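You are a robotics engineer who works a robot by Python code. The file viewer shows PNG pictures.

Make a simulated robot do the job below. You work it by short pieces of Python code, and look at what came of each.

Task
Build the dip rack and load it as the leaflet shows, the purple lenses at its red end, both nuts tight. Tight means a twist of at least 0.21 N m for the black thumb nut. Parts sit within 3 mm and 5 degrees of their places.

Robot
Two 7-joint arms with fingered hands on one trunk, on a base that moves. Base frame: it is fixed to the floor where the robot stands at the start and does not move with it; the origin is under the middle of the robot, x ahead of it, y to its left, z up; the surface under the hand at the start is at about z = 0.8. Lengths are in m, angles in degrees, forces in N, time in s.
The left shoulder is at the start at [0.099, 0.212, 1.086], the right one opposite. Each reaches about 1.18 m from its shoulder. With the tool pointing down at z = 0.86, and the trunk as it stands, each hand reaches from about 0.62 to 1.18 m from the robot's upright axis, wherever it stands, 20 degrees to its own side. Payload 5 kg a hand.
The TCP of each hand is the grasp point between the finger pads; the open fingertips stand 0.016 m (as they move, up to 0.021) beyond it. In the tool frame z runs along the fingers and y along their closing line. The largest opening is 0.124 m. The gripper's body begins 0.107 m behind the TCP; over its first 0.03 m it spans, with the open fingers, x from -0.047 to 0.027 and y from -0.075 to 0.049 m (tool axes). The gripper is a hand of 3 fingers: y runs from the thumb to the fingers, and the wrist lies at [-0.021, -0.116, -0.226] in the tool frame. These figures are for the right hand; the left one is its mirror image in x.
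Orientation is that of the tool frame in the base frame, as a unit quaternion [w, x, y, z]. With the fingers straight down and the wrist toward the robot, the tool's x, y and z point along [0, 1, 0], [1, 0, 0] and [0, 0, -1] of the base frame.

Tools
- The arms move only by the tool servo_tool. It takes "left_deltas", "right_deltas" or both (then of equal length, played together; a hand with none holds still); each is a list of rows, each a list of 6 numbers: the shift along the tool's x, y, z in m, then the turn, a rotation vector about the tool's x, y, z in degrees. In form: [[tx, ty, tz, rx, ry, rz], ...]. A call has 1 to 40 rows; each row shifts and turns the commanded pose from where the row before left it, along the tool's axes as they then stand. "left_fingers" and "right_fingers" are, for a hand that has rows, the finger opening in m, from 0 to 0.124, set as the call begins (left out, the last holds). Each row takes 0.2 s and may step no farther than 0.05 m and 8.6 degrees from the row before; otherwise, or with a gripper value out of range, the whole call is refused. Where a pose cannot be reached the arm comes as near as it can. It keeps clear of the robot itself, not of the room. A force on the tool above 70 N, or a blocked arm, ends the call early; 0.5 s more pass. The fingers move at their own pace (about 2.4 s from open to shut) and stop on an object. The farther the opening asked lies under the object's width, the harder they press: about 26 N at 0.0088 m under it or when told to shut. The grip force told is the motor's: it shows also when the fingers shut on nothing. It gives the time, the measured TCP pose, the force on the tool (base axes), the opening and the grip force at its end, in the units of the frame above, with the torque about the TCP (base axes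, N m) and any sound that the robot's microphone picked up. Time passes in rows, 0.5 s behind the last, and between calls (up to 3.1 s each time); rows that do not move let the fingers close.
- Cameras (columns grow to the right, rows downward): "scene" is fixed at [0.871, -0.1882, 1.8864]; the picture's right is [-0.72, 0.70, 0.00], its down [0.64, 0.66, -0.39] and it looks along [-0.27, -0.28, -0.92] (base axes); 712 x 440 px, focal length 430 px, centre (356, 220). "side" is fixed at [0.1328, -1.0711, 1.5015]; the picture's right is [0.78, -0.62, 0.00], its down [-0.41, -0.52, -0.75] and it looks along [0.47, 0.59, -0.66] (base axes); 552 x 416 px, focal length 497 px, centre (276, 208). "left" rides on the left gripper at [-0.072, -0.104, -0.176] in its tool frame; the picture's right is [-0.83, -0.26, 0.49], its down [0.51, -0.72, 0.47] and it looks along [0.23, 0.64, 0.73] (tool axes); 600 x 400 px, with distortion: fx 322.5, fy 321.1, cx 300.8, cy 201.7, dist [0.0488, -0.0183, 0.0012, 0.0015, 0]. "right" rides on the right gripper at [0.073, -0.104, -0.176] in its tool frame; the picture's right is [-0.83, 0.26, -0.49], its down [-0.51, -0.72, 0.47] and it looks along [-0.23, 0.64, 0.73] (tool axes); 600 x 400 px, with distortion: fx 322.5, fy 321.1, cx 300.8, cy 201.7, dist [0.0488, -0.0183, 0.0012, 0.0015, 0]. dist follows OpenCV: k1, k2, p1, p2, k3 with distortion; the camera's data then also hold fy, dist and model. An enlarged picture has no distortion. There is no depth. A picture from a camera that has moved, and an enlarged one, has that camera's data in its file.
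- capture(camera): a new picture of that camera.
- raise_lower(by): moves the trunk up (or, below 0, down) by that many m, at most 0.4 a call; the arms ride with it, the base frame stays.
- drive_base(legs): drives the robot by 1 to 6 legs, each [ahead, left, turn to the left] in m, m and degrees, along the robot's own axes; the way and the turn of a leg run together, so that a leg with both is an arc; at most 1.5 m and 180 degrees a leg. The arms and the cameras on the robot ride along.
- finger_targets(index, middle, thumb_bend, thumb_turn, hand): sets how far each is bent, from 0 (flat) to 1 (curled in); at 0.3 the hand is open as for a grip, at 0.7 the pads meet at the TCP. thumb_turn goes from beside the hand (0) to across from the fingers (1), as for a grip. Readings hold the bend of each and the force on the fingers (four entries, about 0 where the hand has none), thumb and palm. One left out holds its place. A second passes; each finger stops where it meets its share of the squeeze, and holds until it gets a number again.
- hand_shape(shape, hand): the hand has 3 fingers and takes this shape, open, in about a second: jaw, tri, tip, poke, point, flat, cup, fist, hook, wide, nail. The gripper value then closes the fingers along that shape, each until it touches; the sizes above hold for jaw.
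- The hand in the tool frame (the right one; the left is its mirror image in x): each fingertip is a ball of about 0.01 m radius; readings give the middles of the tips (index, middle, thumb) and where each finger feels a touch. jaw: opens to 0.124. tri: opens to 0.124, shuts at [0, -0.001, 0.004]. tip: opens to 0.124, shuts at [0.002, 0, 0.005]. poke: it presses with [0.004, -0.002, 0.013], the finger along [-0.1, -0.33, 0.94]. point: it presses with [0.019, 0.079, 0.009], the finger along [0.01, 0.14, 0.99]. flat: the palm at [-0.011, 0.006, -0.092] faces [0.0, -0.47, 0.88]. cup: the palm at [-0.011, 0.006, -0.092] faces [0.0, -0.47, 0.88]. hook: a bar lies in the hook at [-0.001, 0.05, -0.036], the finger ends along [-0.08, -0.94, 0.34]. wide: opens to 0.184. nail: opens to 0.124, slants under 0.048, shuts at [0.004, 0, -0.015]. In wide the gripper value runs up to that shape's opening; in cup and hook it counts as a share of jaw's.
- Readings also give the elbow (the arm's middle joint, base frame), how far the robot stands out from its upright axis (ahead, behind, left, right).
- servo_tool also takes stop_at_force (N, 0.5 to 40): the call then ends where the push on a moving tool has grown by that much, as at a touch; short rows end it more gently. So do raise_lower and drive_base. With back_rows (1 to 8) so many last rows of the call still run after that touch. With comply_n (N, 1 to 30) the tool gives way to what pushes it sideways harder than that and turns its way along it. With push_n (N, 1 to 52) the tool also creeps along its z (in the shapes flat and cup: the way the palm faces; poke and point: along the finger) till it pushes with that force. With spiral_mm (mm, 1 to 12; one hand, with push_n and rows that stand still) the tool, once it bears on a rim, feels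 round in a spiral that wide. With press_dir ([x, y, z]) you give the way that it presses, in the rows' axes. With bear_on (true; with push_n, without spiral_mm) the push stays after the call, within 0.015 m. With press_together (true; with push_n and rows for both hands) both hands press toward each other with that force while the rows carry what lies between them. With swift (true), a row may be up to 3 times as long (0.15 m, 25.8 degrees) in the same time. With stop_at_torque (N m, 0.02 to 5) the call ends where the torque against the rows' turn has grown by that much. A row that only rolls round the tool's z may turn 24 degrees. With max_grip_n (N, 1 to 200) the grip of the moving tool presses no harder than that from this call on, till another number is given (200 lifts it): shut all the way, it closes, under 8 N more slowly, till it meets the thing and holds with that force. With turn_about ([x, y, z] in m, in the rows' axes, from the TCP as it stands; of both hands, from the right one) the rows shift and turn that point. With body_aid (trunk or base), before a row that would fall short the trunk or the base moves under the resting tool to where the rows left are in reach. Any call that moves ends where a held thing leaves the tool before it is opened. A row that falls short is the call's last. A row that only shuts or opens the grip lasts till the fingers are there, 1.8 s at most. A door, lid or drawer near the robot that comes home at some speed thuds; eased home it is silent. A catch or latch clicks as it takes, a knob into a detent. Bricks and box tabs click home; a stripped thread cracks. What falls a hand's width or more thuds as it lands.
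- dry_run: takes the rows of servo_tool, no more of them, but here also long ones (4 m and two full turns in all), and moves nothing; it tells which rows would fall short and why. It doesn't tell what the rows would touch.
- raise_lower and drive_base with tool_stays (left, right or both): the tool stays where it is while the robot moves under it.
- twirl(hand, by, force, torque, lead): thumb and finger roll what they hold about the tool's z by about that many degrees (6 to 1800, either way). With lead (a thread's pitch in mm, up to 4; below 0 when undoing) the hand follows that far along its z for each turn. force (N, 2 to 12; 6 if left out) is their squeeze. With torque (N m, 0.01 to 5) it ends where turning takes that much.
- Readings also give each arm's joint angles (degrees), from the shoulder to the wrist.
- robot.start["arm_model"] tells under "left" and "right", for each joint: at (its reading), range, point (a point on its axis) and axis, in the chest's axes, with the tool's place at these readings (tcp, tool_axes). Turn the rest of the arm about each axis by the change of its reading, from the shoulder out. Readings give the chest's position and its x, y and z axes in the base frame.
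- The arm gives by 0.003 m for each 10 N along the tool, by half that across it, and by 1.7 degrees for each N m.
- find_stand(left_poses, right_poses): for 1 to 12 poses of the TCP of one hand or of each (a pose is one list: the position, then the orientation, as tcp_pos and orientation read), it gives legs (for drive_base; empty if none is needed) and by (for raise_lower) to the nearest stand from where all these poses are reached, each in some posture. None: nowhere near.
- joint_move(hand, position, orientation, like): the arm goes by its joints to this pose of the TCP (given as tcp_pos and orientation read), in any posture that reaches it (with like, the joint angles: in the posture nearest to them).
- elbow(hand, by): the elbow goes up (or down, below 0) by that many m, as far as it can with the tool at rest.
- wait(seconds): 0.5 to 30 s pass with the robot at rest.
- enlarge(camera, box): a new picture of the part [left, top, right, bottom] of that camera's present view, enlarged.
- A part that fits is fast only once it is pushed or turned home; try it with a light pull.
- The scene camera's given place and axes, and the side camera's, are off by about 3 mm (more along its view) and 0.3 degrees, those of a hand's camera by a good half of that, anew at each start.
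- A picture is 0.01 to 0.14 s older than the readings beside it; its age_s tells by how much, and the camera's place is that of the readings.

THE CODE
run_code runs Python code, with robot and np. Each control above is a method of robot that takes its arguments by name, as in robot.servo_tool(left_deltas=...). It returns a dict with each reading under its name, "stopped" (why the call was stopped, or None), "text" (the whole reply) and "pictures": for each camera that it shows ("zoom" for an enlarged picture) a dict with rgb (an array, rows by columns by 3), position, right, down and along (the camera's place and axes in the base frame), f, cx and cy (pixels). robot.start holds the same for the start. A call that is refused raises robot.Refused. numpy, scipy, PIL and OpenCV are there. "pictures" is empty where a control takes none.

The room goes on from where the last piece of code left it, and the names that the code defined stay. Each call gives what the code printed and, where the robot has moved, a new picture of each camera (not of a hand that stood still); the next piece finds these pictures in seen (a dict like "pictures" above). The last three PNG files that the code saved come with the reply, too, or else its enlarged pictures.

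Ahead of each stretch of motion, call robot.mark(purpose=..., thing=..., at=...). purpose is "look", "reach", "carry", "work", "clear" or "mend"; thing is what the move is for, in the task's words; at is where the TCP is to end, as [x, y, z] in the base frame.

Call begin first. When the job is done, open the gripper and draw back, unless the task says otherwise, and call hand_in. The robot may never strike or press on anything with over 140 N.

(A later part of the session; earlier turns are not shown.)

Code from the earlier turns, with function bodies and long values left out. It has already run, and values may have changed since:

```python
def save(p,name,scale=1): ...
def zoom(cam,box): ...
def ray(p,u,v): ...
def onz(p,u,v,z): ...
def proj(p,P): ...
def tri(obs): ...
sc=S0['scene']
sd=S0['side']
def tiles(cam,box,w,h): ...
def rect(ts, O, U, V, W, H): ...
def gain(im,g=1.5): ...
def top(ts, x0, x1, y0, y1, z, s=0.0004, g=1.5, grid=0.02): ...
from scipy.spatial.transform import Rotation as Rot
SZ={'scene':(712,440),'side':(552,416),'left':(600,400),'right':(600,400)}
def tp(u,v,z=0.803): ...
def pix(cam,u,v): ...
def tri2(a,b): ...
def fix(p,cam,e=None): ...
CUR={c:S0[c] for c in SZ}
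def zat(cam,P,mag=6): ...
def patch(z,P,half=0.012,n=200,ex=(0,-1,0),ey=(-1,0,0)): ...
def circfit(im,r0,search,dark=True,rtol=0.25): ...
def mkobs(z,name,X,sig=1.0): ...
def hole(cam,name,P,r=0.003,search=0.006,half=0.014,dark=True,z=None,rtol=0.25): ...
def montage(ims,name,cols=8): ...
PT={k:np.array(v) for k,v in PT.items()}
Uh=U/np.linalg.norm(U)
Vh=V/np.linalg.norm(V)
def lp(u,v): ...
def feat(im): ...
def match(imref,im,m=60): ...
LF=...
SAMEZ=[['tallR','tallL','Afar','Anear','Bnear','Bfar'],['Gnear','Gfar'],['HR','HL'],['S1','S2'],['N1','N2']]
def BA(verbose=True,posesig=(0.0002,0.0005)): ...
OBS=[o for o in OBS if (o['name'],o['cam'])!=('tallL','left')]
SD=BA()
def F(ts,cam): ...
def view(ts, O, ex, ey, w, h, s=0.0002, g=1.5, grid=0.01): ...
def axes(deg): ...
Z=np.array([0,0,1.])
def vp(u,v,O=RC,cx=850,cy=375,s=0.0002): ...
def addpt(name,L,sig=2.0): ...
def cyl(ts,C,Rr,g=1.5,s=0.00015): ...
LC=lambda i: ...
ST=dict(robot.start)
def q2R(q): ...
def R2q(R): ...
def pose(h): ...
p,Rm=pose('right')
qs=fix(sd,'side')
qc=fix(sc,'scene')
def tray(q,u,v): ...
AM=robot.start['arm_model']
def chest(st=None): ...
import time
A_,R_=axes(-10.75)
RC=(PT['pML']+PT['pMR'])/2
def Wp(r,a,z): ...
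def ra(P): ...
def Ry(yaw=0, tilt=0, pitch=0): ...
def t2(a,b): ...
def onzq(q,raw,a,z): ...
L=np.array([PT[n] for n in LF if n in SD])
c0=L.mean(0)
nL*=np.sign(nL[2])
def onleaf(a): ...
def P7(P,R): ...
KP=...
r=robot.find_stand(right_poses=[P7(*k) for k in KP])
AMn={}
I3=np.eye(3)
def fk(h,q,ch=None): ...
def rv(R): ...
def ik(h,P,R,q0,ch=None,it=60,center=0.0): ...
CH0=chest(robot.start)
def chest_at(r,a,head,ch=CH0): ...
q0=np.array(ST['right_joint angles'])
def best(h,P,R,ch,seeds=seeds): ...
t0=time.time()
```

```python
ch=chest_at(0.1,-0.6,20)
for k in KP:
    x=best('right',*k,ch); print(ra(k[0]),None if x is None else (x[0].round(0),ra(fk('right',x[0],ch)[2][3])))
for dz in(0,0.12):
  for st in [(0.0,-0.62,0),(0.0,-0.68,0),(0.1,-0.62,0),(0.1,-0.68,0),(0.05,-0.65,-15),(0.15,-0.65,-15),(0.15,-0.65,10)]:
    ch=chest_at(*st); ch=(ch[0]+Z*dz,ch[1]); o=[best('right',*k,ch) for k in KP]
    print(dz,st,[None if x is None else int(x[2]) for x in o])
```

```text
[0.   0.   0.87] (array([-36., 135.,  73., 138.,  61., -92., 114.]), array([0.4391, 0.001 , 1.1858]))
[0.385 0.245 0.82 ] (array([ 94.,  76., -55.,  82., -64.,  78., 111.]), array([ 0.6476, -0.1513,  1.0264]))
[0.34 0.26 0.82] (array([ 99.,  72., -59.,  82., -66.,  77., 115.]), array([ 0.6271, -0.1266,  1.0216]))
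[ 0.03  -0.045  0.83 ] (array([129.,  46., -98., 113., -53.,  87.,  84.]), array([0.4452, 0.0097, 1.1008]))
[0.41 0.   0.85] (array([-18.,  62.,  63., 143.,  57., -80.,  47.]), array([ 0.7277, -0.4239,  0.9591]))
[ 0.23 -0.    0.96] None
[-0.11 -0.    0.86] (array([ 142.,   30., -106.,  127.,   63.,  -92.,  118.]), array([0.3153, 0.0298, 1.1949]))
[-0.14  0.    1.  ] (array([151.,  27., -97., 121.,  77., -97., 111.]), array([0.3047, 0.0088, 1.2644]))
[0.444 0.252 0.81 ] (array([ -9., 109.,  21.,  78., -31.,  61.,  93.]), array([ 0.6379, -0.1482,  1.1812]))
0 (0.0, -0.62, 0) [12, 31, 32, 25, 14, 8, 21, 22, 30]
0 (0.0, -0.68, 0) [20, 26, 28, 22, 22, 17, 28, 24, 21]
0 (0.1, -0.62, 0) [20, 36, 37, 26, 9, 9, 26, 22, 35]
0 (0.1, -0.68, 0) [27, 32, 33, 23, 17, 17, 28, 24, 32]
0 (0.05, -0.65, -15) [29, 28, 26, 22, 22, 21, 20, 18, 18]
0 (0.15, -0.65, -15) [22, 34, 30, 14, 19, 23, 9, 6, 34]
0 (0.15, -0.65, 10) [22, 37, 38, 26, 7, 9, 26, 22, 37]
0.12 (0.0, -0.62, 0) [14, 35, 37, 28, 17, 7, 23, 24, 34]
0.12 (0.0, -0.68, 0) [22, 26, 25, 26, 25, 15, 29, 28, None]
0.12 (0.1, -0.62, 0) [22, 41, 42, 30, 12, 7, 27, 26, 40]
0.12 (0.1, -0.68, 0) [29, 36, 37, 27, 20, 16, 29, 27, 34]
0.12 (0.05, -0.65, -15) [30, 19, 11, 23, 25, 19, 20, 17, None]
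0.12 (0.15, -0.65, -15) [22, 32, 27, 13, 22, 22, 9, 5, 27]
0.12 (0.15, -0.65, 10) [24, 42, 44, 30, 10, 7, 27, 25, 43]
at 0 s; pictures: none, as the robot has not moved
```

```python
from scipy.spatial.transform import Slerp
LOG=[]
def upd(r,show=True):
    global ST
    ST.update({k:v for k,v in r.items() if k!='pictures'}); LOG.append({k:v for k,v in r.items() if k!='pictures'})
    for c,p in r.get('pictures',{}).items():
        if c in SZ: CUR[c]=p
    if show:
        t=r['text'].split('\n'); keep=[l for l in t if not any(l.startswith(k) for k in('left_','right_','trunk','robot x','stands out','chest','t:'))]
        print('t',r.get('t'),'stopped:',r.get('stopped'),'|',' ; '.join(keep))
    return r
def ang(R):
    # yaw,tilt,pitch as in Ry
    M=Ry().T@R; e=Rot.from_matrix(M).as_euler('ZXY',degrees=True); return np.array([-e[0],e[1],e[2]])
def cap(c):
    r=robot.capture(camera=c); CUR[c]=r['pictures'][c]; return CUR[c]
def stat(h='right'):
    p,R=pose(h); print(h,'raz',ra(p),'ang',ang(R).round(2),'F',np.round([np.dot(ST[h+'_contact_force'],v) for v in(R_,A_,Z)],1),'M',ST[h+'_moment'],'gap',ST[h+'_finger_gap'],'grip',ST[h+'_finger_force'],'\n   q',ST[h+'_joint angles'],'bend',ST[h+'_bend'],'ff',ST[h+'_finger forces'],'\n   tips',ST[h+'_fingertips'],ST[h+'_shape'])
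def blend(a,b,t): return a[0]+(b[0]-a[0])*t, a[1]@Rot.from_rotvec(Rot.from_matrix(a[1].T@b[1]).as_rotvec()*t).as_matrix()
def plen(a,b,w): return max(np.linalg.norm(b[0]-a[0]),w*Rot.from_matrix(a[1].T@b[1]).magnitude())
def path(W_,v=0.04,wdeg=7.5,rad=0.03,ramp=3,v0=None,v1=None):
    # poses, one per row, through the waypoints with rounded corners and eased ends
    w=v/np.radians(wdeg); D=[W_[0]]
    rads=rad if hasattr(rad,'__len__') else [rad]*len(W_)
    for i in range(1,len(W_)):
        if i<len(W_)-1:
            l0=plen(W_[i-1],W_[i],w);l1=plen(W_[i],W_[i+1],w); r_=rads[i-1]
            a=blend(W_[i],W_[i-1],min(0.5,r_/max(l0,1e-9))); b=blend(W_[i],W_[i+1],min(0.5,r_/max(l1,1e-9)))
            D+=[blend(blend(a,W_[i],t),blend(W_[i],b,t),t) for t in np.linspace(0,1,9)]
        else: D.append(W_[i])
    s=np.concatenate([[0],np.cumsum([plen(a,b,w)+1e-9 for a,b in zip(D,D[1:])])])
    r0=ramp if v0 is None else v0; r1=ramp if v1 is None else v1
    for n in range(1,400):
        k=np.arange(n); sp=np.minimum(1,np.minimum((k+1)/(r0+1),(n-k)/(r1+1)))
        if sp.sum()*v>=s[-1]: break
    ss=np.cumsum(sp)/sp.sum()*s[-1]; out=[]
    for x in ss:
        i=min(np.searchsorted(s,x,side='right')-1,len(D)-2); out.append(blend(D[i],D[i+1],min(1,(x-s[i])/(s[i+1]-s[i]))))
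    return out
def rows(start,poses):
    out=[];p,R=start
    for P,Q in poses:
        out.append([float(x) for x in np.concatenate([R.T@(P-p),np.degrees(Rot.from_matrix(R.T@Q).as_rotvec())])]); p,R=P,Q
    return out
# sphere model of the right hand (tool frame); mirror x for the left
JO=dict(i=[(.012,.036,-.097),(.0105,.055,-.0446),(.009,.0655,-.0139),(.009,.0712,.004)],m=[(-.016,.047,-.102),(-.0165,.079,-.049),(-.0165,.081,-.0133),(-.016,.072,.005)],t=[(0,-.035,-.11),(0,-.048,-.063),(0,-.064,-.024),(0,-.072,.002)])
JC=dict(i=[(.012,.036,-.097),(.0105,.033,-.043),(.009,.020,-.012),(.008,.010,.005)],m=[(-.016,.047,-.102),(-.0165,.045,-.042),(-.0165,.025,-.009),(-.016,.010,.005)],t=[(0,-.035,-.11),(0,-.030,-.061),(0,-.020,-.022),(0,-.011,.004)])
RAD=dict(i=[.014,.012,.011,.010],m=[.014,.012,.011,.010],t=[.02,.016,.0135,.0105])
def chain(P,Rr,n=4):
    P=np.array(P,float); return [(*(P[i]+(P[i+1]-P[i])*t),Rr[i]+(Rr[i+1]-Rr[i])*t) for i in range(len(P)-1) for t in np.arange(n)/n]+[(*P[-1],Rr[-1])]
def hand_spheres(g,h='right',skip=''):
    S=[];N=[]; t=g/0.124
    for k in 'imt':
        if k in skip: continue
        c=chain(np.array(JC[k])*(1-t)+np.array(JO[k])*t,RAD[k]); S+=c;N+=[k]*len(c)
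    for x in(-0.02,0.011):
        for y0,z0,y1,z1 in[(0.036,-0.106,-0.04,-0.155),(0.0,-0.108,-0.058,-0.135)]:
            c=chain([(x,y0,z0),(x-0.004,y1,z1)],[.017,.019],5);S+=c;N+=['palm']*len(c)
    ax=np.array([0,0.602,0.799]); u=np.array([0,0.799,-0.602])
    for d in(0.0,0.02):
        for a in np.arange(0,6.28,0.52): S.append((*(np.array([-.021,-.083,-.182])+ax*d+0.03*(np.cos(a)*u+np.sin(a)*np.array([1,0,0]))),.013));N.append('flange')
    cp=np.array([.073,-.104,-.176]); al=np.array([-.23,.64,.73])
    S+=[(*(cp-al*0.012),.022)];N+=['cam']; c=chain([cp-al*0.012,(0.015,-.085,-.18)],[.012,.012],4);S+=c;N+=['cam']*len(c)
    S=np.array(S)
    if h=='left': S[:,0]*=-1
    return S,N
def arm_spheres(h,q,ch=None):
    p,R,pts,axs=fk(h,q,ch); S=[];N=[]
    e=axs[5]; u=np.cross(e,axs[4]); u/=np.linalg.norm(u); v=np.cross(e,u)
    for d in(-0.042,0,0.042):
        for a in np.arange(0,6.28,0.52): S.append((*(pts[5]+e*d+0.037*(np.cos(a)*u+np.sin(a)*v)),.016));N.append('wrist')
    f=(pts[3]-pts[5]);f/=np.linalg.norm(f)
    c=chain([pts[5]+f*0.06,pts[5]+f*0.16,pts[5]+f*0.27,pts[3],pts[1]],[.05,.06,.075,.075,.08],4);S+=c;N+=['arm']*len(c)
    return np.array(S),N
def box(c,half,Rb=None): return (np.array(c,float),np.array(half,float),np.eye(3) if Rb is None else Rb)
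def boxr(r0,r1,a0,a1,z0,z1): return box([(r0+r1)/2,(a0+a1)/2,(z0+z1)/2],[(r1-r0)/2,(a1-a0)/2,(z1-z0)/2])
c30,s30=np.cos(np.radians(30)),np.sin(np.radians(30))
ZT=0.7985
OB={'leaflet':box([0.1016,0.2195+0.002*c30,0.935-0.002*s30],[0.2105,0.002,0.151],np.array([[1,0,0],[0,c30,s30],[0,-s30,c30]])),
 'leafbase':boxr(-0.109,0.3125,0.144,0.337,ZT,0.802),'wall':boxr(-1,1.5,0.435,1,0,2.5),'table':boxr(-1,1.3,-0.098,0.43,0.76,ZT),
 'lenses':boxr(0.222,0.43,-0.076,0.08,ZT,0.894),'postL':boxr(-0.143,-0.137,-0.003,0.003,ZT,0.92),'postR':boxr(0.138,0.144,-0.003,0.003,ZT,0.92),
 'S1':boxr(0.178,0.197,0.071,0.09,ZT,0.886),'S2':boxr(0.176,0.195,-0.023,-0.004,ZT,0.886),'handle':boxr(0.054,0.359,0.386,0.41,ZT,0.861)}
for k,r_ in(('strut1',-0.024),('strut2',0.229)): OB[k]=box([r_,0.285,0.89],[0.004,0.008,0.10],Rot.from_rotvec([np.radians(25),0,0]).as_matrix())
def sdist(X,b):
    d=np.abs((X-b[0])@b[2])-b[1]; return np.linalg.norm(np.maximum(d,0),axis=1)+np.minimum(d.max(1),0)
def clear(h,P,R,g,q=None,ch=None,ob=None,skip='',HS=None):
    S,N=HS or hand_spheres(g,h,skip); X=P+S[:,:3]@R.T; rr_=S[:,3]
    if q is not None:
        S2,N2=arm_spheres(h,q,ch); X=np.vstack([X,S2[:,:3]]);rr_=np.concatenate([rr_,S2[:,3]]);N=N+N2
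    X=ra(X); out={}
    for k,b in (ob or OB).items():
        d=sdist(X,b)-rr_; i=d.argmin(); out[k]=(d[i],N[i])
    return out
def check(h,poses,g,ch=None,q=None,skip='',thr=0.03,HS=None):
    q=np.array(ST[h+'_joint angles']) if q is None else q; worst={};mm=999;me=0
    gs=g if hasattr(g,'__len__') else [g]*len(poses)
    for i,(P,R) in enumerate(poses):
        q,e,m=ik(h,P,R,q,ch,it=14,center=0.2); mm=min(mm,m);me=max(me,e)
        for k,(d,n) in clear(h,P,R,gs[i],q,ch,skip=skip,HS=HS).items():
            if k not in worst or d<worst[k][0]: worst[k]=(d,n,i)
    print(len(poses),'rows; ik err %.4f margin %.0f'%(me,mm),'q',q.round(0),{k:(round(v[0]*1000),v[1],v[2]) for k,v in worst.items() if v[0]<thr})
    return q
def leg_to(r,a,head):
    x,y,hd=ST['robot x, y, heading']; T=Wp(r,a,0); th=np.radians(head-10.75-hd)
    d=Rot.from_rotvec([0,0,-np.radians(hd)]).apply(T-[x,y,0])[:2]
    Vm=np.eye(2) if abs(th)<1e-6 else np.array([[np.sin(th),-(1-np.cos(th))],[1-np.cos(th),np.sin(th)]])/th
    return [*map(float,np.linalg.solve(Vm,d)),float(np.degrees(th))]
print(leg_to(0.08,-0.68,0))
for h in('left','right'):
    q=np.array(ST[h+'_joint angles'])
    for t in np.linspace(0,1,6):
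        ch=chest_at(*(np.array([-0.2258,-0.6021,10.75])*(1-t)+np.array([0.08,-0.68,0])*t)); q,e,m=ik(h,*pose(h),q,ch,it=14,center=0.2); print(h,q.round(0),round(e,4),round(m),ra(fk(h,q,ch)[2][3]))
```

```text
[-0.10655221252711082, -0.29856752139153653, -10.75]
left [ 127.   25.  -63.  111.   62. -109.   73.] 0.0 6 [-0.7086 -0.1398  1.1092]
left [ 132.   36.  -69.  112.   67. -101.   71.] 0.0 14 [-0.7025 -0.1927  1.1387]
left [133.  45. -71. 112.  68. -97.  65.] 0.0 18 [-0.6786 -0.2395  1.141 ]
left [133.  53. -71. 110.  69. -94.  59.] 0.0 21 [-0.6449 -0.283   1.1353]
left [133.  60. -71. 107.  70. -91.  52.] 0.0 24 [-0.6031 -0.3227  1.1278]
left [132.  66. -70. 103.  71. -88.  45.] 0.0 27 [-0.5546 -0.3574  1.1209]
right [ 52. 143. -39. 103. -19.  38. 145.] 0.0 4 [ 0.2765 -0.4786  1.4496]
right [ 48. 142. -29. 107. -27.  36. 158.] 0.0 5 [ 0.34   -0.4896  1.452 ]
right [ 43. 144. -20. 110. -31.  32. 167.] 0.0 3 [ 0.3865 -0.4876  1.4669]
right [ 36. 147. -11. 111. -30.  30. 172.] 0.0056 0 [ 0.4243 -0.4796  1.4835]
right [ 30. 147.  -2. 110. -27.  29. 172.] 0.0307 0 [ 0.4854 -0.472   1.4808]
right [ 24. 147.   7. 109. -25.  28. 172.] 0.0573 0 [ 0.5488 -0.4634  1.4736]
at 0 s; pictures: none, as the robot has not moved
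```

```python
def manifold(h,P,R,q,ch,step=0.25,n=30):
    out=[]
    q,e,m=ik(h,P,R,q,ch)
    if e>1e-3: return out
    for sgn in(1,-1):
        qq=q.copy(); prev=None; L=[]
        for k in range(n):
            p,Rc,pts,axs=fk(h,qq,ch); J=np.vstack([np.cross(axs,p-pts).T,0.3*axs.T]); nv=np.linalg.svd(J)[2][-1]
            nv=nv*(np.sign(nv@prev) if prev is not None else sgn); prev=nv
            q2=qq+np.degrees(nv*step); rng=AMn[h]['rng']
            if (q2<rng[:,0]).any() or (q2>rng[:,1]).any(): break
            qq,e,m=ik(h,P,R,q2,ch); L.append((qq,m))
        out=L[::-1]+[(q,0)] if sgn==1 else out+L
    return out
CH1=chest_at(0.08,-0.68,0)
for nm,(P,R) in [('now',pose('right')),('tall',(Wp(0,0.1,0.86),Ry())),('lens',(Wp(0.3,0,0.96),Ry())),('B',KP[1]),('near',KP[3])]:
  for s in [q0,np.array([20,70,20,120,20,70,100.]),np.array([-18,62,63,120,57,-80,47.])]:
    M=manifold('right',P,R,s,CH1,0.4)
    print(nm,len(M))
    for q,m in M[::2]: print('   ',q.round(0),round(m),ra(fk('right',q,CH1)[2][3]).round(2))
```

```text
now 0
now 0
now 9
    [ 23. 146.  15. 111. 125. -33.  26.] 1 [ 0.55 -0.45  1.47]
    [ 11. 129.  38. 111. 103. -52.  38.] 18 [ 0.65 -0.42  1.36]
    [-12. 120.  69. 111.  91. -69.  41.] 0 [ 0.69 -0.38  1.26]
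    [-38. 119. 103. 111.  83. -83.  40.] 28 [ 0.69 -0.33  1.16]
    [-63. 126. 135. 111.  73. -99.  37.] 3 [ 0.66 -0.28  1.06]
tall 0
tall 0
tall 0
lens 0
lens 0
lens 6
    [  8. 136.  28. 127.  77. -44.  79.] 11 [ 0.61 -0.39  1.39]
    [-13. 121.  56. 127.  72. -65.  72.] 0 [ 0.68 -0.36  1.25]
    [-41. 117.  89. 127.  68. -79.  66.] 17 [ 0.7  -0.34  1.14]
B 4
    [-63. 145. 106.  46. -66.  86.  99.] 2 [ 0.54 -0.17  1.03]
    [-50. 145.  72.  46. -40.  77.  92.] 2 [ 0.54 -0.17  1.1 ]
B 9
    [ 140.   30. -137.   46.  -13.   73.   82.] 10 [ 0.51 -0.16  1.16]
    [ 130.   35. -106.   46.  -41.   78.   93.] 37 [ 0.54 -0.17  1.1 ]
    [117.  35. -73.  46. -67.  87. 100.] 28 [ 0.54 -0.17  1.03]
    [106.  29. -40.  46. -94.  98. 102.] 17 [ 0.5  -0.17  0.96]
    [ 101.   19.   -9.   46. -123.  110.   97.] 5 [ 0.44 -0.16  0.92]
B 3
    [-60. 144.  99.  46. 120. -84. -82.] 3 [ 0.54 -0.17  1.05]
    [-47. 146.  66.  46. 146. -76. -89.] 0 [ 0.54 -0.17  1.12]
near 0
near 6
    [ 157.    3. -139.   88.  -17.   77.   42.] 8 [ 0.29 -0.16  1.31]
    [ 141.   15. -114.   88.  -40.   87.   61.] 28 [ 0.38 -0.12  1.19]
    [121.  18. -86.  88. -60. 104.  74.] 11 [ 0.41 -0.12  1.04]
near 0
at 0 s; pictures: none, as the robot has not moved
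```

```python
rng_=np.random.default_rng(0)
def allsol(h,P,R,ch,n=60,center=0):
    lo,hi=AMn[h]['rng'].T; out=[]
    for k in range(n):
        q,e,m=ik(h,P,R,lo+(hi-lo)*rng_.uniform(0.1,0.9,7),ch,it=40,center=center)
        if e<1e-3: out.append((q,m))
    return out
def summ(h,P,R,ch,n=50):
    S=allsol(h,P,R,ch,n,center=1); G={}
    for q,m in S:
        k=('w+' if q[5]>0 else 'w-','sA' if q[1]<90 else 'sB')
        if k not in G or m>G[k][1]: G[k]=(q,m)
    for k in sorted(G): print('    ',k,G[k][0].round(0),round(G[k][1]),ra(fk(h,G[k][0],ch)[2][3]).round(2))
for nm,(P,R) in [('tall',(Wp(0,0.1,0.86),Ry())),('far',(Wp(0,0.044,0.83),Ry())),('lens',(Wp(0.3,0,0.96),Ry())),('lensL',(Wp(-0.1,0,0.86),Ry())),('mid45',(Wp(0.2,0.0,0.98),Ry(45))),('B',KP[1]),('near',KP[3])]:
    print(nm); summ('right',P,R,CH1)
print('start stand tall'); summ('right',Wp(0,0.1,0.95),Ry(),CH0)
```

```text
tall
     ('w+', 'sA') [ 130.   23.  -95.  103. -124.   81.  -96.] 34 [ 0.45 -0.13  1.12]
     ('w-', 'sA') [130.  23. -94. 103.  56. -81.  84.] 34 [ 0.45 -0.13  1.11]
far
     ('w+', 'sA') [ 130.   24.  -98.  112. -127.   82.  -88.] 32 [ 0.46 -0.13  1.11]
     ('w-', 'sA') [128.  25. -96. 112.  53. -84.  91.] 31 [ 0.46 -0.13  1.1 ]
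lens
     ('w+', 'sA') [ 116.   61.  -64.  127. -117.   90. -119.] 17 [ 0.69 -0.32  1.06]
     ('w+', 'sB') [  -8.  123.   50.  127. -107.   61. -107.] 17 [ 0.68 -0.37  1.28]
     ('w-', 'sA') [117.  61. -65. 127.  63. -89.  61.] 17 [ 0.69 -0.32  1.06]
     ('w-', 'sB') [ -7. 124.  48. 127.  73. -60.  73.] 17 [ 0.67 -0.37  1.28]
lensL
     ('w+', 'sA') [ 136.   12. -100.  109. -120.   85.  -80.] 30 [ 0.36 -0.11  1.16]
     ('w-', 'sA') [134.  12. -98. 109.  59. -86.  99.] 29 [ 0.36 -0.11  1.15]
mid45
     ('w+', 'sA') [ 128.   56.  -77.  119.  -94.   68. -160.] 12 [ 0.67 -0.29  1.1 ]
     ('w+', 'sB') [ -28.  124.   74.  119.  -87.   53. -160.] 12 [ 0.67 -0.31  1.21]
     ('w-', 'sA') [107.  50. -51. 119.  79. -82.  18.] 25 [ 0.64 -0.26  1.  ]
     ('w-', 'sB') [-26. 125.  72. 119.  94. -52.  20.] 22 [ 0.67 -0.31  1.22]
B
     ('w+', 'sA') [ 129.   35. -106.   46.  -41.   78.   93.] 37 [ 0.54 -0.17  1.1 ]
     ('w+', 'sB') [-55. 144.  86.  46. -50.  81.  96.] 3 [ 0.54 -0.17  1.08]
     ('w-', 'sA') [119.  36. -79.  46. 117. -85. -81.] 30 [ 0.54 -0.17  1.04]
     ('w-', 'sB') [-55. 144.  86.  46. 129. -81. -84.] 3 [ 0.54 -0.17  1.07]
near
     ('w+', 'sA') [ 136.   17. -107.   88.  -46.   91.   65.] 24 [ 0.4  -0.12  1.15]
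     ('w-', 'sA') [ 133.   18. -103.   88.  131.  -94. -113.] 21 [ 0.4  -0.12  1.13]
start stand tall
     ('w+', 'sA') [ 104.   75.  -52.  129. -117.   88. -121.] 15 [ 0.38 -0.24  1.05]
     ('w+', 'sB') [  11.  112.   28.  129. -109.   62. -110.] 15 [ 0.37 -0.28  1.25]
     ('w-', 'sA') [ 94.  73. -41. 129.  62. -91.  58.] 15 [ 0.38 -0.23  1.02]
     ('w-', 'sB') [ 12. 112.  28. 129.  72. -62.  70.] 15 [ 0.37 -0.28  1.25]
at 0 s; pictures: none, as the robot has not moved
```

```python
def jsim(h,qa,qb,ch,g=0.124,n=11):
    for t in np.linspace(0,1,n):
        q=qa+(qb-qa)*t; p,R,pts,_=fk(h,q,ch); c=clear(h,p,R,g,q,ch); k=min(c,key=lambda k:c[k][0])
        print('  ',ra(p).round(2),ang(R).round(0),'elbow',ra(pts[3]).round(2),k,round(c[k][0]*1000),c[k][1])
for ch,P,like in [(CH0,Wp(0.05,0.02,1.03),[104,75,-52,129,62,-88,58]),(CH1,Wp(0.05,0.02,1.03),[130,23,-94,103,56,-81,84])]:
    qb,e,m=ik('right',P,Ry(),np.array(like,float),ch,center=1); print(qb.round(0),e,m); jsim('right',q0,qb,ch)
```

```text
[109.  86. -45. 135.  77. -91.  56.] 2.324989410799059e-13 9.143440902386999
   [0.34 0.05 1.11] [11. -0. -0.] elbow [ 0.25 -0.46  1.47] leaflet 165 m
   [0.33 0.09 1.11] [  9. -16.   3.] elbow [ 0.3  -0.49  1.43] leaflet 138 m
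   [0.32 0.12 1.12] [  3. -28.   6.] elbow [ 0.33 -0.5   1.39] leaflet 125 m
   [0.32 0.15 1.13] [ -6. -36.  12.] elbow [ 0.37 -0.51  1.34] leaflet 122 m
   [0.31 0.16 1.12] [-16. -39.  18.] elbow [ 0.39 -0.5   1.29] leaflet 115 m
   [0.29 0.17 1.11] [-24. -37.  22.] elbow [ 0.42 -0.49  1.25] leaflet 97 m
   [0.25 0.17 1.09] [-27. -32.  22.] elbow [ 0.43 -0.47  1.2 ] leaflet 80 m
   [0.21 0.15 1.07] [-25. -24.  19.] elbow [ 0.44 -0.44  1.16] leaflet 73 i
   [0.15 0.12 1.05] [-20. -17.  14.] elbow [ 0.44 -0.4   1.13] leaflet 80 i
   [0.09 0.08 1.03] [-11.  -8.   8.] elbow [ 0.43 -0.36  1.11] leaflet 104 i
   [0.05 0.02 1.03] [ 0. -0.  0.] elbow [ 0.42 -0.32  1.09] postR 137 t
[143.  31. -87. 114.  71. -90.  83.] 4.392423120163935e-16 24.644994426558767
   [ 0.76 -0.15  1.11] [-0. -0. -0.] elbow [ 0.57 -0.63  1.47] table 296 m
   [ 0.78 -0.11  1.08] [ -8. -17.  10.] elbow [ 0.65 -0.67  1.39] table 259 t
   [ 0.79 -0.06  1.04] [-20. -27.  23.] elbow [ 0.71 -0.68  1.3 ] table 203 t
   [ 0.77 -0.    1.01] [-32. -29.  36.] elbow [ 0.75 -0.66  1.21] table 163 t
   [0.72 0.06 0.97] [-41. -25.  45.] elbow [ 0.77 -0.61  1.14] table 134 t
   [0.62 0.13 0.95] [-43. -19.  49.] elbow [ 0.77 -0.54  1.08] table 121 t
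   [0.5  0.17 0.95] [-39. -12.  47.] elbow [ 0.75 -0.45  1.05] lenses 50 t
   [0.36 0.18 0.97] [-31.  -7.  42.] elbow [ 0.71 -0.35  1.05] leaflet 64 i
   [0.22 0.16 0.99] [-20.  -4.  32.] elbow [ 0.66 -0.27  1.08] strut2 11 i
   [0.12 0.1  1.01] [-10.  -2.  18.] elbow [ 0.59 -0.21  1.14] leaflet 71 m
   [0.05 0.02 1.03] [ 0.  0. -0.] elbow [ 0.51 -0.17  1.21] postR 137 t
at 0 s; pictures: none, as the robot has not moved
```

```python
P=Wp(0.0,0.04,1.03)
qb,e,m=ik('right',P,Ry(),np.array([115,68,-55,132,72,-95,58.]),CH0); print(qb.round(0),e,m); jsim('right',q0,qb,CH0,n=7)
def mark(purpose,thing,P): robot.mark(purpose=purpose,thing=thing,at=[round(float(x),4) for x in P])
mark('reach','tall comb',P)
r=upd(robot.joint_move(hand='right',position=[float(x) for x in P],orientation=[float(x) for x in R2q(Ry())],like=[float(x) for x in qb]))
stat(); print(ST['chest position'],ST['chest axes'])
```

```text
[116.  77. -52. 134.  74. -96.  61.] 6.186609442785431e-05 10.283156600406471
   [0.34 0.05 1.11] [11. -0. -0.] elbow [ 0.25 -0.46  1.47] leaflet 165 m
   [0.33 0.11 1.11] [  4. -25.   7.] elbow [ 0.33 -0.5   1.39] leaflet 124 m
   [0.32 0.16 1.11] [-13. -37.  18.] elbow [ 0.39 -0.5   1.3 ] leaflet 106 i
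   [0.28 0.18 1.09] [-28. -35.  27.] elbow [ 0.43 -0.47  1.21] leaflet 68 m
   [0.2  0.18 1.05] [-29. -24.  25.] elbow [ 0.44 -0.41  1.14] leaflet 43 i
   [0.09 0.13 1.03] [-18. -12.  15.] elbow [ 0.43 -0.34  1.09] leaflet 59 i
   [0.   0.04 1.03] [-0. -0. -0.] elbow [ 0.39 -0.25  1.08] strut1 124 i
t 4.6 stopped: None | 
right raz [-0.0003  0.0404  1.03  ] ang [ 0.04 -0.25 -0.06] F [ 0.7  0.7 -0.4] M [0.01, 0.0, -0.03] gap 0.1236 grip 0.0 
   q [111.8, 76.7, -47.5, 133.9, 73.2, -96.7, 61.2] bend [0.3, 0.3, 0.3, 0.97] ff [0.1, 0.0, 0.0, 0.0, 0.0, 0.1] 
   tips [[0.0092, 0.0719, 0.004], [-0.0149, 0.0721, 0.0056], [-0.0001, -0.0716, 0.0019]] jaw
[0.0825, -0.0001, 1.0977] [[0.8074, 0.0, -0.59], [0.0, 1.0, 0.0001], [0.59, -0.0001, 0.8074]]
at 5 s; pictures: scene, right, side
```

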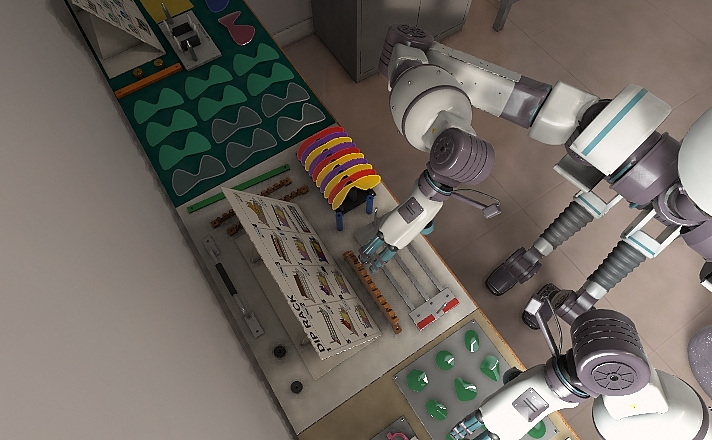

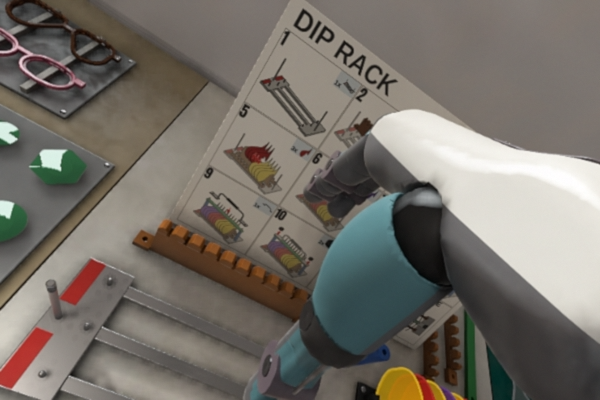

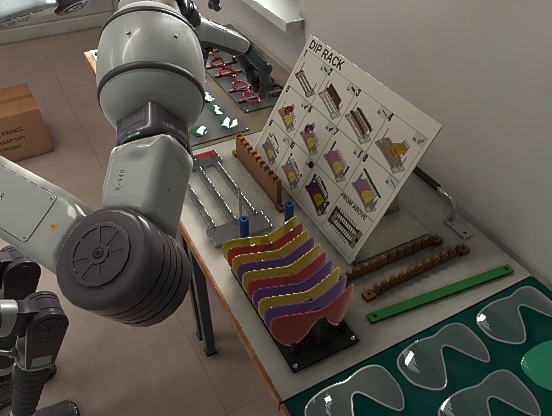

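```python
ims=[]
for n,r_,dk in [('tallL',0.0032,True),('S1',0.0034,True),('postL',0.002,False),('Anear',0.0032,True),('Bnear',0.0032,True)]:
    o,X,v=hole('right',n,PT[n],r=r_,search=0.004,half=0.01,dark=dk); ims.append(v); print(n,(X-PT[n])*1000); globals()['o_'+n]=o
o,X,v=hole('scene','postL',PT['postL'],r=0.002,search=0.002,half=0.008,dark=False); ims.append(v); o_pl=o
LREF={}
new=[]
for n in ['L9','L5','L1','L10','L6']:
    P=PT[n]; z=zat('scene',P); ref,O,a,b=patch(z,P,0.018,240,Uh,Vh); LREF[n]=ref
    for c in('right','side'):
        z2=zat(c,P); im,O,a,b=patch(z2,P,0.018,240,Uh,Vh); dx,dy,s=match(ref,im,40); print(n,c,round(dx,1),round(dy,1),round(s,2))
        if s>0.88: new.append(mkobs(z2,n,P+a*dx+b*dy,1.5))
    new.append(mkobs(z,n,P))
montage(ims,'a.png')
zs=zoom('side',[240,0,332,69]); zl=zoom('left',[210,70,310,150]); save(zs,'b.png',2); save(zl,'c.png',2)
```

```text
tallL [3.95 3.95 0.  ]
S1 [3.95 3.95 0.  ]
postL [3.95 3.95 0.  ]
Anear [3.95 3.95 0.  ]
Bnear [3.95 3.95 0.  ]
L9 right -40 -40 0.0
L9 side 0.4 -0.5 0.95
L5 right -40 -40 0.0
L5 side 2.2 1.2 0.96
L1 right -40 -40 0.0
L1 side -8.1 -8.9 0.96
L10 right -40 -40 0.0
L10 side 0.7 0.1 0.95
L6 right -40 -40 0.0
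L6 side 0.8 0.2 0.96
at 5 s; pictures: a.png, b.png, c.png
```

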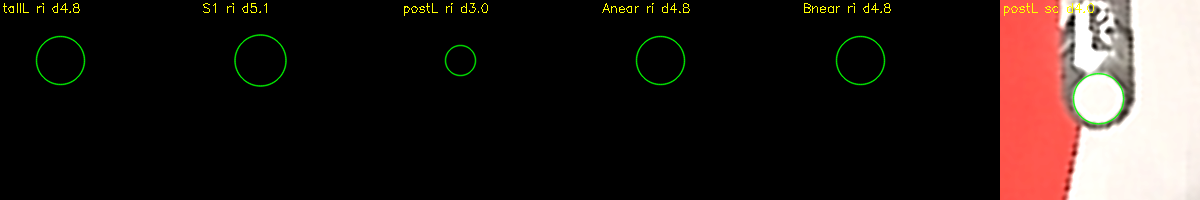

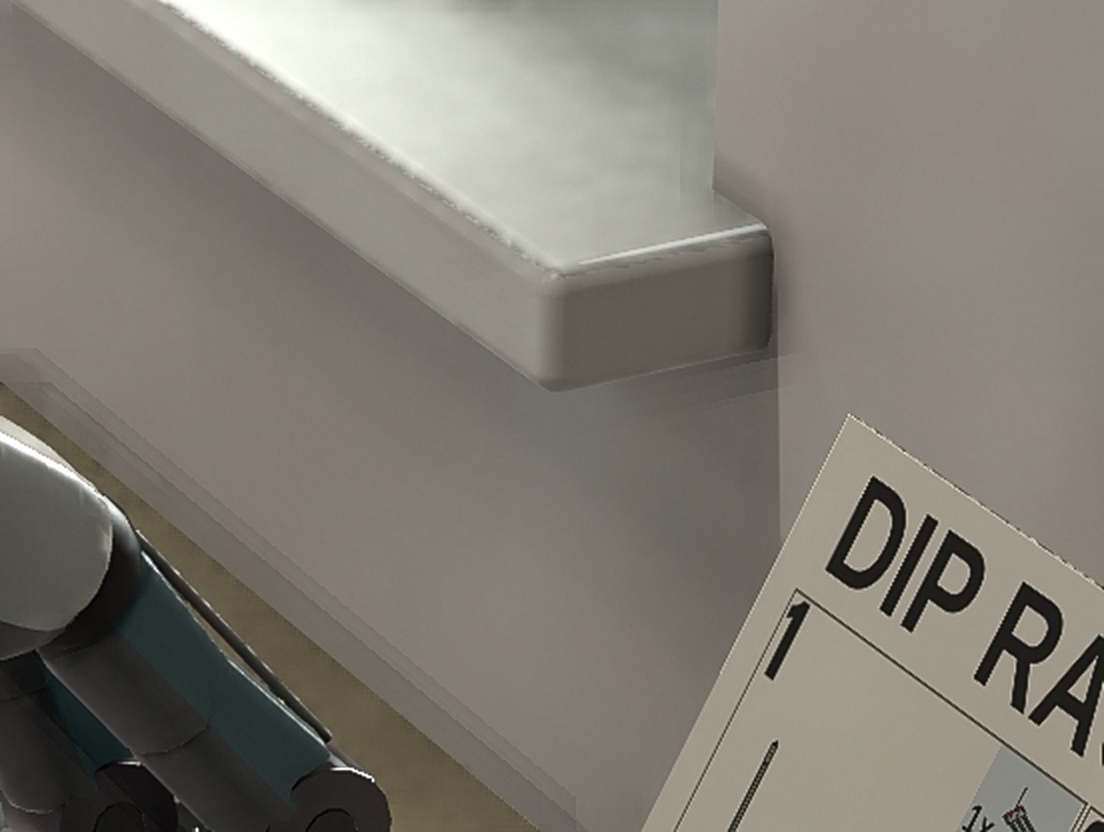

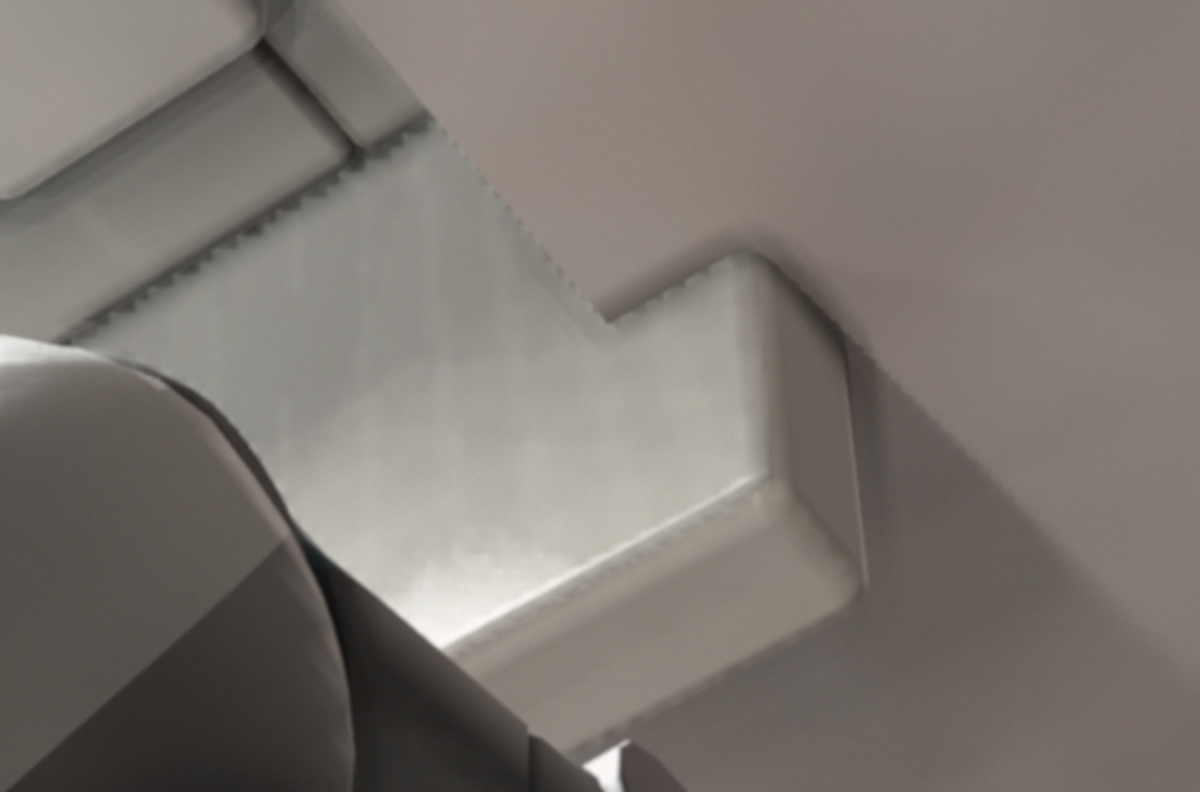

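```python
X,e=tri([(fix(zs,'side'),715/2,188/2),(fix(zl,'left'),608/2,322/2)]); print('wall corner',ra(X),e)
X,e=tri([(fix(zs,'side'),555/2,275/2),(fix(zl,'left'),778/2,485/2)]); print('sill corner',ra(X),e)
cap('right')
ims=[];cand={}
for n,r_,dk in [('tallL',0.0032,True),('S1',0.0034,True),('postL',0.002,False),('Anear',0.0032,True),('Bnear',0.0032,True)]:
    o,X,v=hole('right',n,PT[n],r=r_,search=0.004,half=0.01,dark=dk); ims.append(v); print(n,(X-PT[n])*1000); cand[n]=o
new=[]
for n in ['L9','L5','L1','L10','L6']:
    P=PT[n]; z=zat('side',P); ref,O,a,b=patch(z,P,0.018,240,Uh,Vh); LREF[n]=ref
    new.append(mkobs(z,n+'s',P)); PT[n+'s']=P.copy()
    for c in('right','scene'):
        z2=zat(c,P); im,O,a,b=patch(z2,P,0.018,240,Uh,Vh); dx,dy,s=match(ref,im,40); print(n,c,round(dx,1),round(dy,1),round(s,2))
        if s>0.88: new.append(mkobs(z2,n+'s',P+a*dx+b*dy,1.5))
montage(ims,'a.png')
```

```text
wall corner [-0.4167  0.4466  0.9792] [0.4, 0.4]
sill corner [-0.389   0.3882  0.9781] [0.1, 0.1]
tallL [-1.0079 -1.3079  0.    ]
S1 [-0.4782 -3.9558  0.    ]
postL [-1.8588 -0.9008  0.    ]
Anear [-2.6726  3.9824  0.    ]
Bnear [ 0.3911 -4.1113  0.    ]
L9 right 7.5 -0.8 0.99
L9 scene -0.4 0.6 0.95
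L5 right 3.8 -4.5 0.98
L5 scene -2.1 -1.2 0.95
L1 right 9.6 -11.0 0.99
L1 scene 8.2 8.8 0.96
L10 right 11.9 -3.6 0.99
L10 scene -0.7 -0.1 0.95
L6 right 9.9 -7.3 0.99
L6 scene -0.8 -0.2 0.96
at 5 s; pictures: a.png
```

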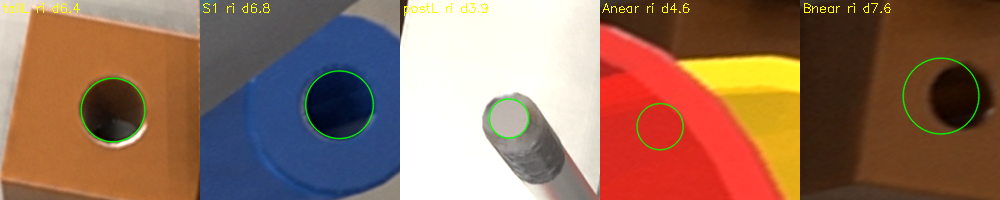

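```python
OB['wall']=boxr(-2,1.5,0.445,1,0,2.5); OB['sill']=boxr(-1.5,-0.387,0.386,0.5,0.94,0.982)
o,X,v=hole('right','Bnear',PT['Bnear'],r=0.0032,search=0.009,half=0.014,rtol=0.1); print((X-PT['Bnear'])*1000); montage([v],'a.png')
OBS+=new+[cand['tallL'],cand['S1'],cand['postL'],o_pl,o]
SAMEZ+=[['postL','postR'],['pFL','pML','pNL','pFR','pMR','pNR']]
SD=BA()
for n in ['tallL','tallR','pML','pMR','postL','postR','S1','Bfar']: print(n,ra(PT[n]),(SD[n]*1000).round(1))
print(np.linalg.norm(PT['tallR']-PT['tallL']),np.linalg.norm(PT['Gnear']-PT['Gfar']))
mark('reach','tall comb',pose('right')[0])
r=upd(robot.drive_base(legs=[leg_to(0.08,-0.68,0)],tool_stays='both'))
stat();stat('left');print(ST['robot x, y, heading'],ra([*ST['robot x, y, heading'][:2],0]),ST['chest position'],ST['chest axes'])
```

```text
[ 0.3    -6.0767  0.    ]
scene [ 0.65 -2.18  6.07] [ 0.262  0.095 -0.574] sd [1.1 1.2 1.6]
side [1.22 1.3  3.04] [ 0.154 -0.124 -0.041] sd [1.3 1.3 1.6]
left [-0.19  0.23 -0.77] [-0.043 -0.11  -0.009] sd [1.  1.1 1.5]
right [-0.42 -1.45  0.11] [ 0.028 -0.28   0.294] sd [0.9 1.  1.4]
rms mm 0.066 []
tallL [-0.1185  0.1055  0.8105] [1.1 1.  1.4]
tallR [0.1071 0.1063 0.8105] [1.1 0.9 1.4]
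pML [-0.1139 -0.0005  0.8253] [1.2 1.  1.4]
pMR [ 0.1121 -0.0001  0.8253] [1.1 1.  1.4]
postL [-0.1404 -0.0013  0.9211] [1.1 1.  1.4]
postR [ 0.1393 -0.0002  0.9212] [1.1 1.  1.4]
S1 [0.1859 0.0803 0.8877] [1.1 0.9 1.3]
Bfar [0.378  0.3573 0.8105] [1.1 1.  1.4]
0.2256348881708334 0.2794717454120773
t 11.5 stopped: None | 
right raz [-0.0007  0.04    1.0303] ang [ 0.2   0.15 -0.18] F [-0.2 -0.4 -0.3] M [0.04, 0.01, 0.01] gap 0.1236 grip 0.1 
   q [123.7, 20.0, -65.8, 108.1, 56.4, -107.4, 74.6] bend [0.3, 0.3, 0.3, 0.97] ff [0.0, 0.1, 0.1, 0.1, 0.0, 0.1] 
   tips [[0.0092, 0.0719, 0.004], [-0.0149, 0.0721, 0.0056], [-0.0001, -0.0716, 0.0019]] jaw
left raz [-0.3284  0.0932  1.08  ] ang [10.75  0.16 -0.  ] F [0.  0.4 0.2] M [0.04, -0.01, -0.04] gap 0.1239 grip 0.1 
   q [111.6, 59.6, -42.2, 102.8, 62.1, -99.2, 39.6] bend [0.3, 0.3, 0.3, 0.97] ff [0.0, 0.1, 0.0, 0.0, 0.0, 0.1] 
   tips [[-0.0093, 0.0708, 0.0041], [0.0162, 0.0716, 0.0054], [0.0, -0.0719, 0.0019]] jaw
[-0.1352, -0.2844, -10.8] [ 0.0788 -0.6819  0.    ] [-0.053, -0.3018, 1.0965] [[0.7934, -0.1509, -0.5897], [0.1869, 0.9824, 0.0001], [0.5793, -0.1103, 0.8076]]
at 11 s; pictures: scene, side, a.png
```

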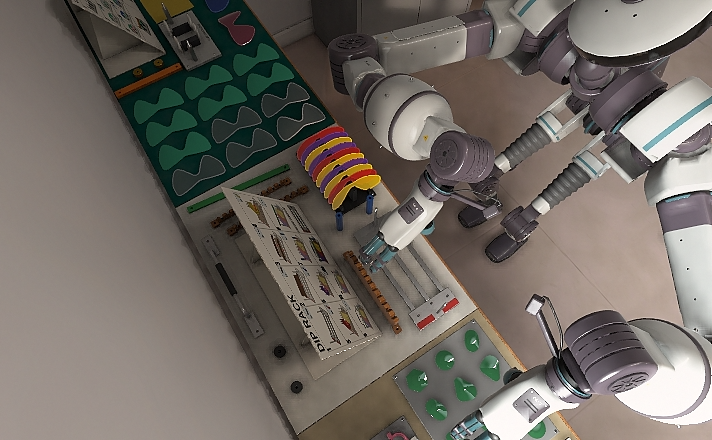

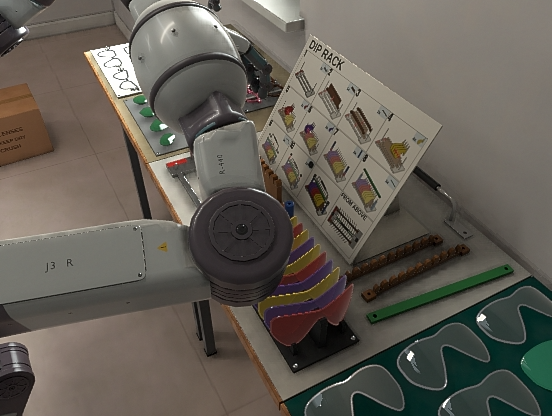

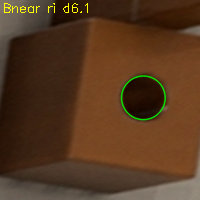

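```python
cap('right');cap('left'); print(ra(ST['right_elbow']),ra(ST['left_elbow']))
def leafobs(cam,names,add=True):
    out=[]
    for n in names:
        P=PT[n+'s']; z2=zat(cam,P); im,O,a,b=patch(z2,P,0.018,240,Uh,Vh); dx,dy,s=match(LREF[n],im,40); print(n,cam,round(dx*.15,2),round(dy*.15,2),round(s,2),end=' | ')
        if s>0.9 and add: OBS.append(mkobs(z2,n+'s',P+a*dx+b*dy,1.5))
    print()
def holes(cam,L,add=True,search=0.003,half=0.01,tol=0.0025,name='a.png',show=True):
    ims=[];res={}
    for n in L:
        r_,dk=(0.002,False) if n.startswith('post') else (0.0032,True) if n[0] in 'tAB' else (0.0034,True) if n[0] in 'SN' else (0.00375,True)
        o,X,v=hole(cam,n,PT[n],r=r_,search=search,half=half,dark=dk,rtol=0.1); ims.append(v); d=ra(X)-ra(PT[n]); print(n,(d[:2]*1000).round(2),end=' | '); res[n]=o
        if add and np.linalg.norm(d)<tol: OBS.append(o)
    print()
    if show: montage(ims,name)
    return res
leafobs('right',['L9','L5','L1','L10','L6']); holes('right',['tallL','S1','postL','Bnear'])
leafobs('left',['L9','L5']); holes('left',['N1'],name='b.png')
SD=BA()
for n in ['tallL','tallR','pML','pMR','postL','postR','S1','Bfar']: print(n,ra(PT[n]),(SD[n]*1000).round(1))
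print(np.linalg.norm(PT['tallR']-PT['tallL']),np.linalg.norm(PT['Gnear']-PT['Gfar']))
M=manifold('right',*pose('right'),np.array(ST['right_joint angles']),chest(),0.2)
for q,m in M: print('   ',q.round(0),round(m),ra(fk('right',q)[2][3]).round(2))
```

```text
[ 0.4224 -0.1243  1.0792] [-0.5339 -0.3224  1.047 ]
L9 right -1.04 -1.05 0.99 | L5 right -0.86 -1.11 0.98 | L1 right -0.67 -1.24 0.99 | L10 right -1.01 -0.85 0.99 | L6 right -0.76 -0.87 0.99 | 
tallL [-1.37  1.16] | S1 [-0.9   0.38] | postL [-1.31  0.8 ] | Bnear [-1.45  0.28] | 
L9 left 1.47 -0.23 0.68 | L5 left 1.53 -1.03 0.99 | 
N1 [1.73 1.68] | 
scene [ 0.42 -2.23  5.06] [ 0.258  0.091 -0.551] sd [1.1 1.1 1.5]
side [1.14 1.63 2.14] [ 0.174 -0.1   -0.036] sd [1.3 1.2 1.6]
left [-0.37  0.31  0.29] [-0.049 -0.112 -0.003] sd [1.  0.9 1.4]
right [-0.17 -1.52  0.16] [ 0.003 -0.254  0.261] sd [0.8 0.9 1.4]
rms mm 0.07 []
tallL [-0.1186  0.106   0.8105] [1.  0.9 1.3]
tallR [0.1073 0.1067 0.8105] [1.  0.9 1.3]
pML [-0.114  -0.0002  0.8253] [1.1 1.  1.2]
pMR [0.1122 0.0001 0.8253] [1.1 1.  1.2]
postL [-0.1405 -0.0009  0.9213] [1.  1.  1.3]
postR [0.1395 0.     0.9213] [1.1 1.  1.3]
S1 [0.1862 0.0806 0.8877] [1.  0.9 1.2]
Bfar [0.3784 0.3579 0.8105] [1.  1.  1.3]
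0.22587670400381968 0.27974381958167077
    [ 164.   21. -113.  108.   84.  -69.   88.] 6 [ 0.43 -0.21  1.36]
    [ 159.   22. -106.  108.   81.  -75.   87.] 11 [ 0.44 -0.19  1.32]
    [153.  24. -99. 108.  77. -81.  86.] 17 [ 0.45 -0.17  1.28]
    [147.  24. -92. 108.  73. -86.  84.] 23 [ 0.46 -0.16  1.24]
    [141.  24. -85. 108.  69. -92.  82.] 23 [ 0.45 -0.15  1.2 ]
    [135.  23. -79. 108.  65. -97.  80.] 18 [ 0.45 -0.13  1.16]
    [ 129.   22.  -72.  108.   61. -102.   78.] 13 [ 0.44 -0.13  1.12]
    [ 124.   20.  -66.  108.   56. -107.   74.] 0 [ 0.42 -0.12  1.08]
    [ 119.   17.  -60.  108.   51. -112.   71.] 3 [ 0.41 -0.12  1.04]
at 11 s; pictures: a.png, b.png
```

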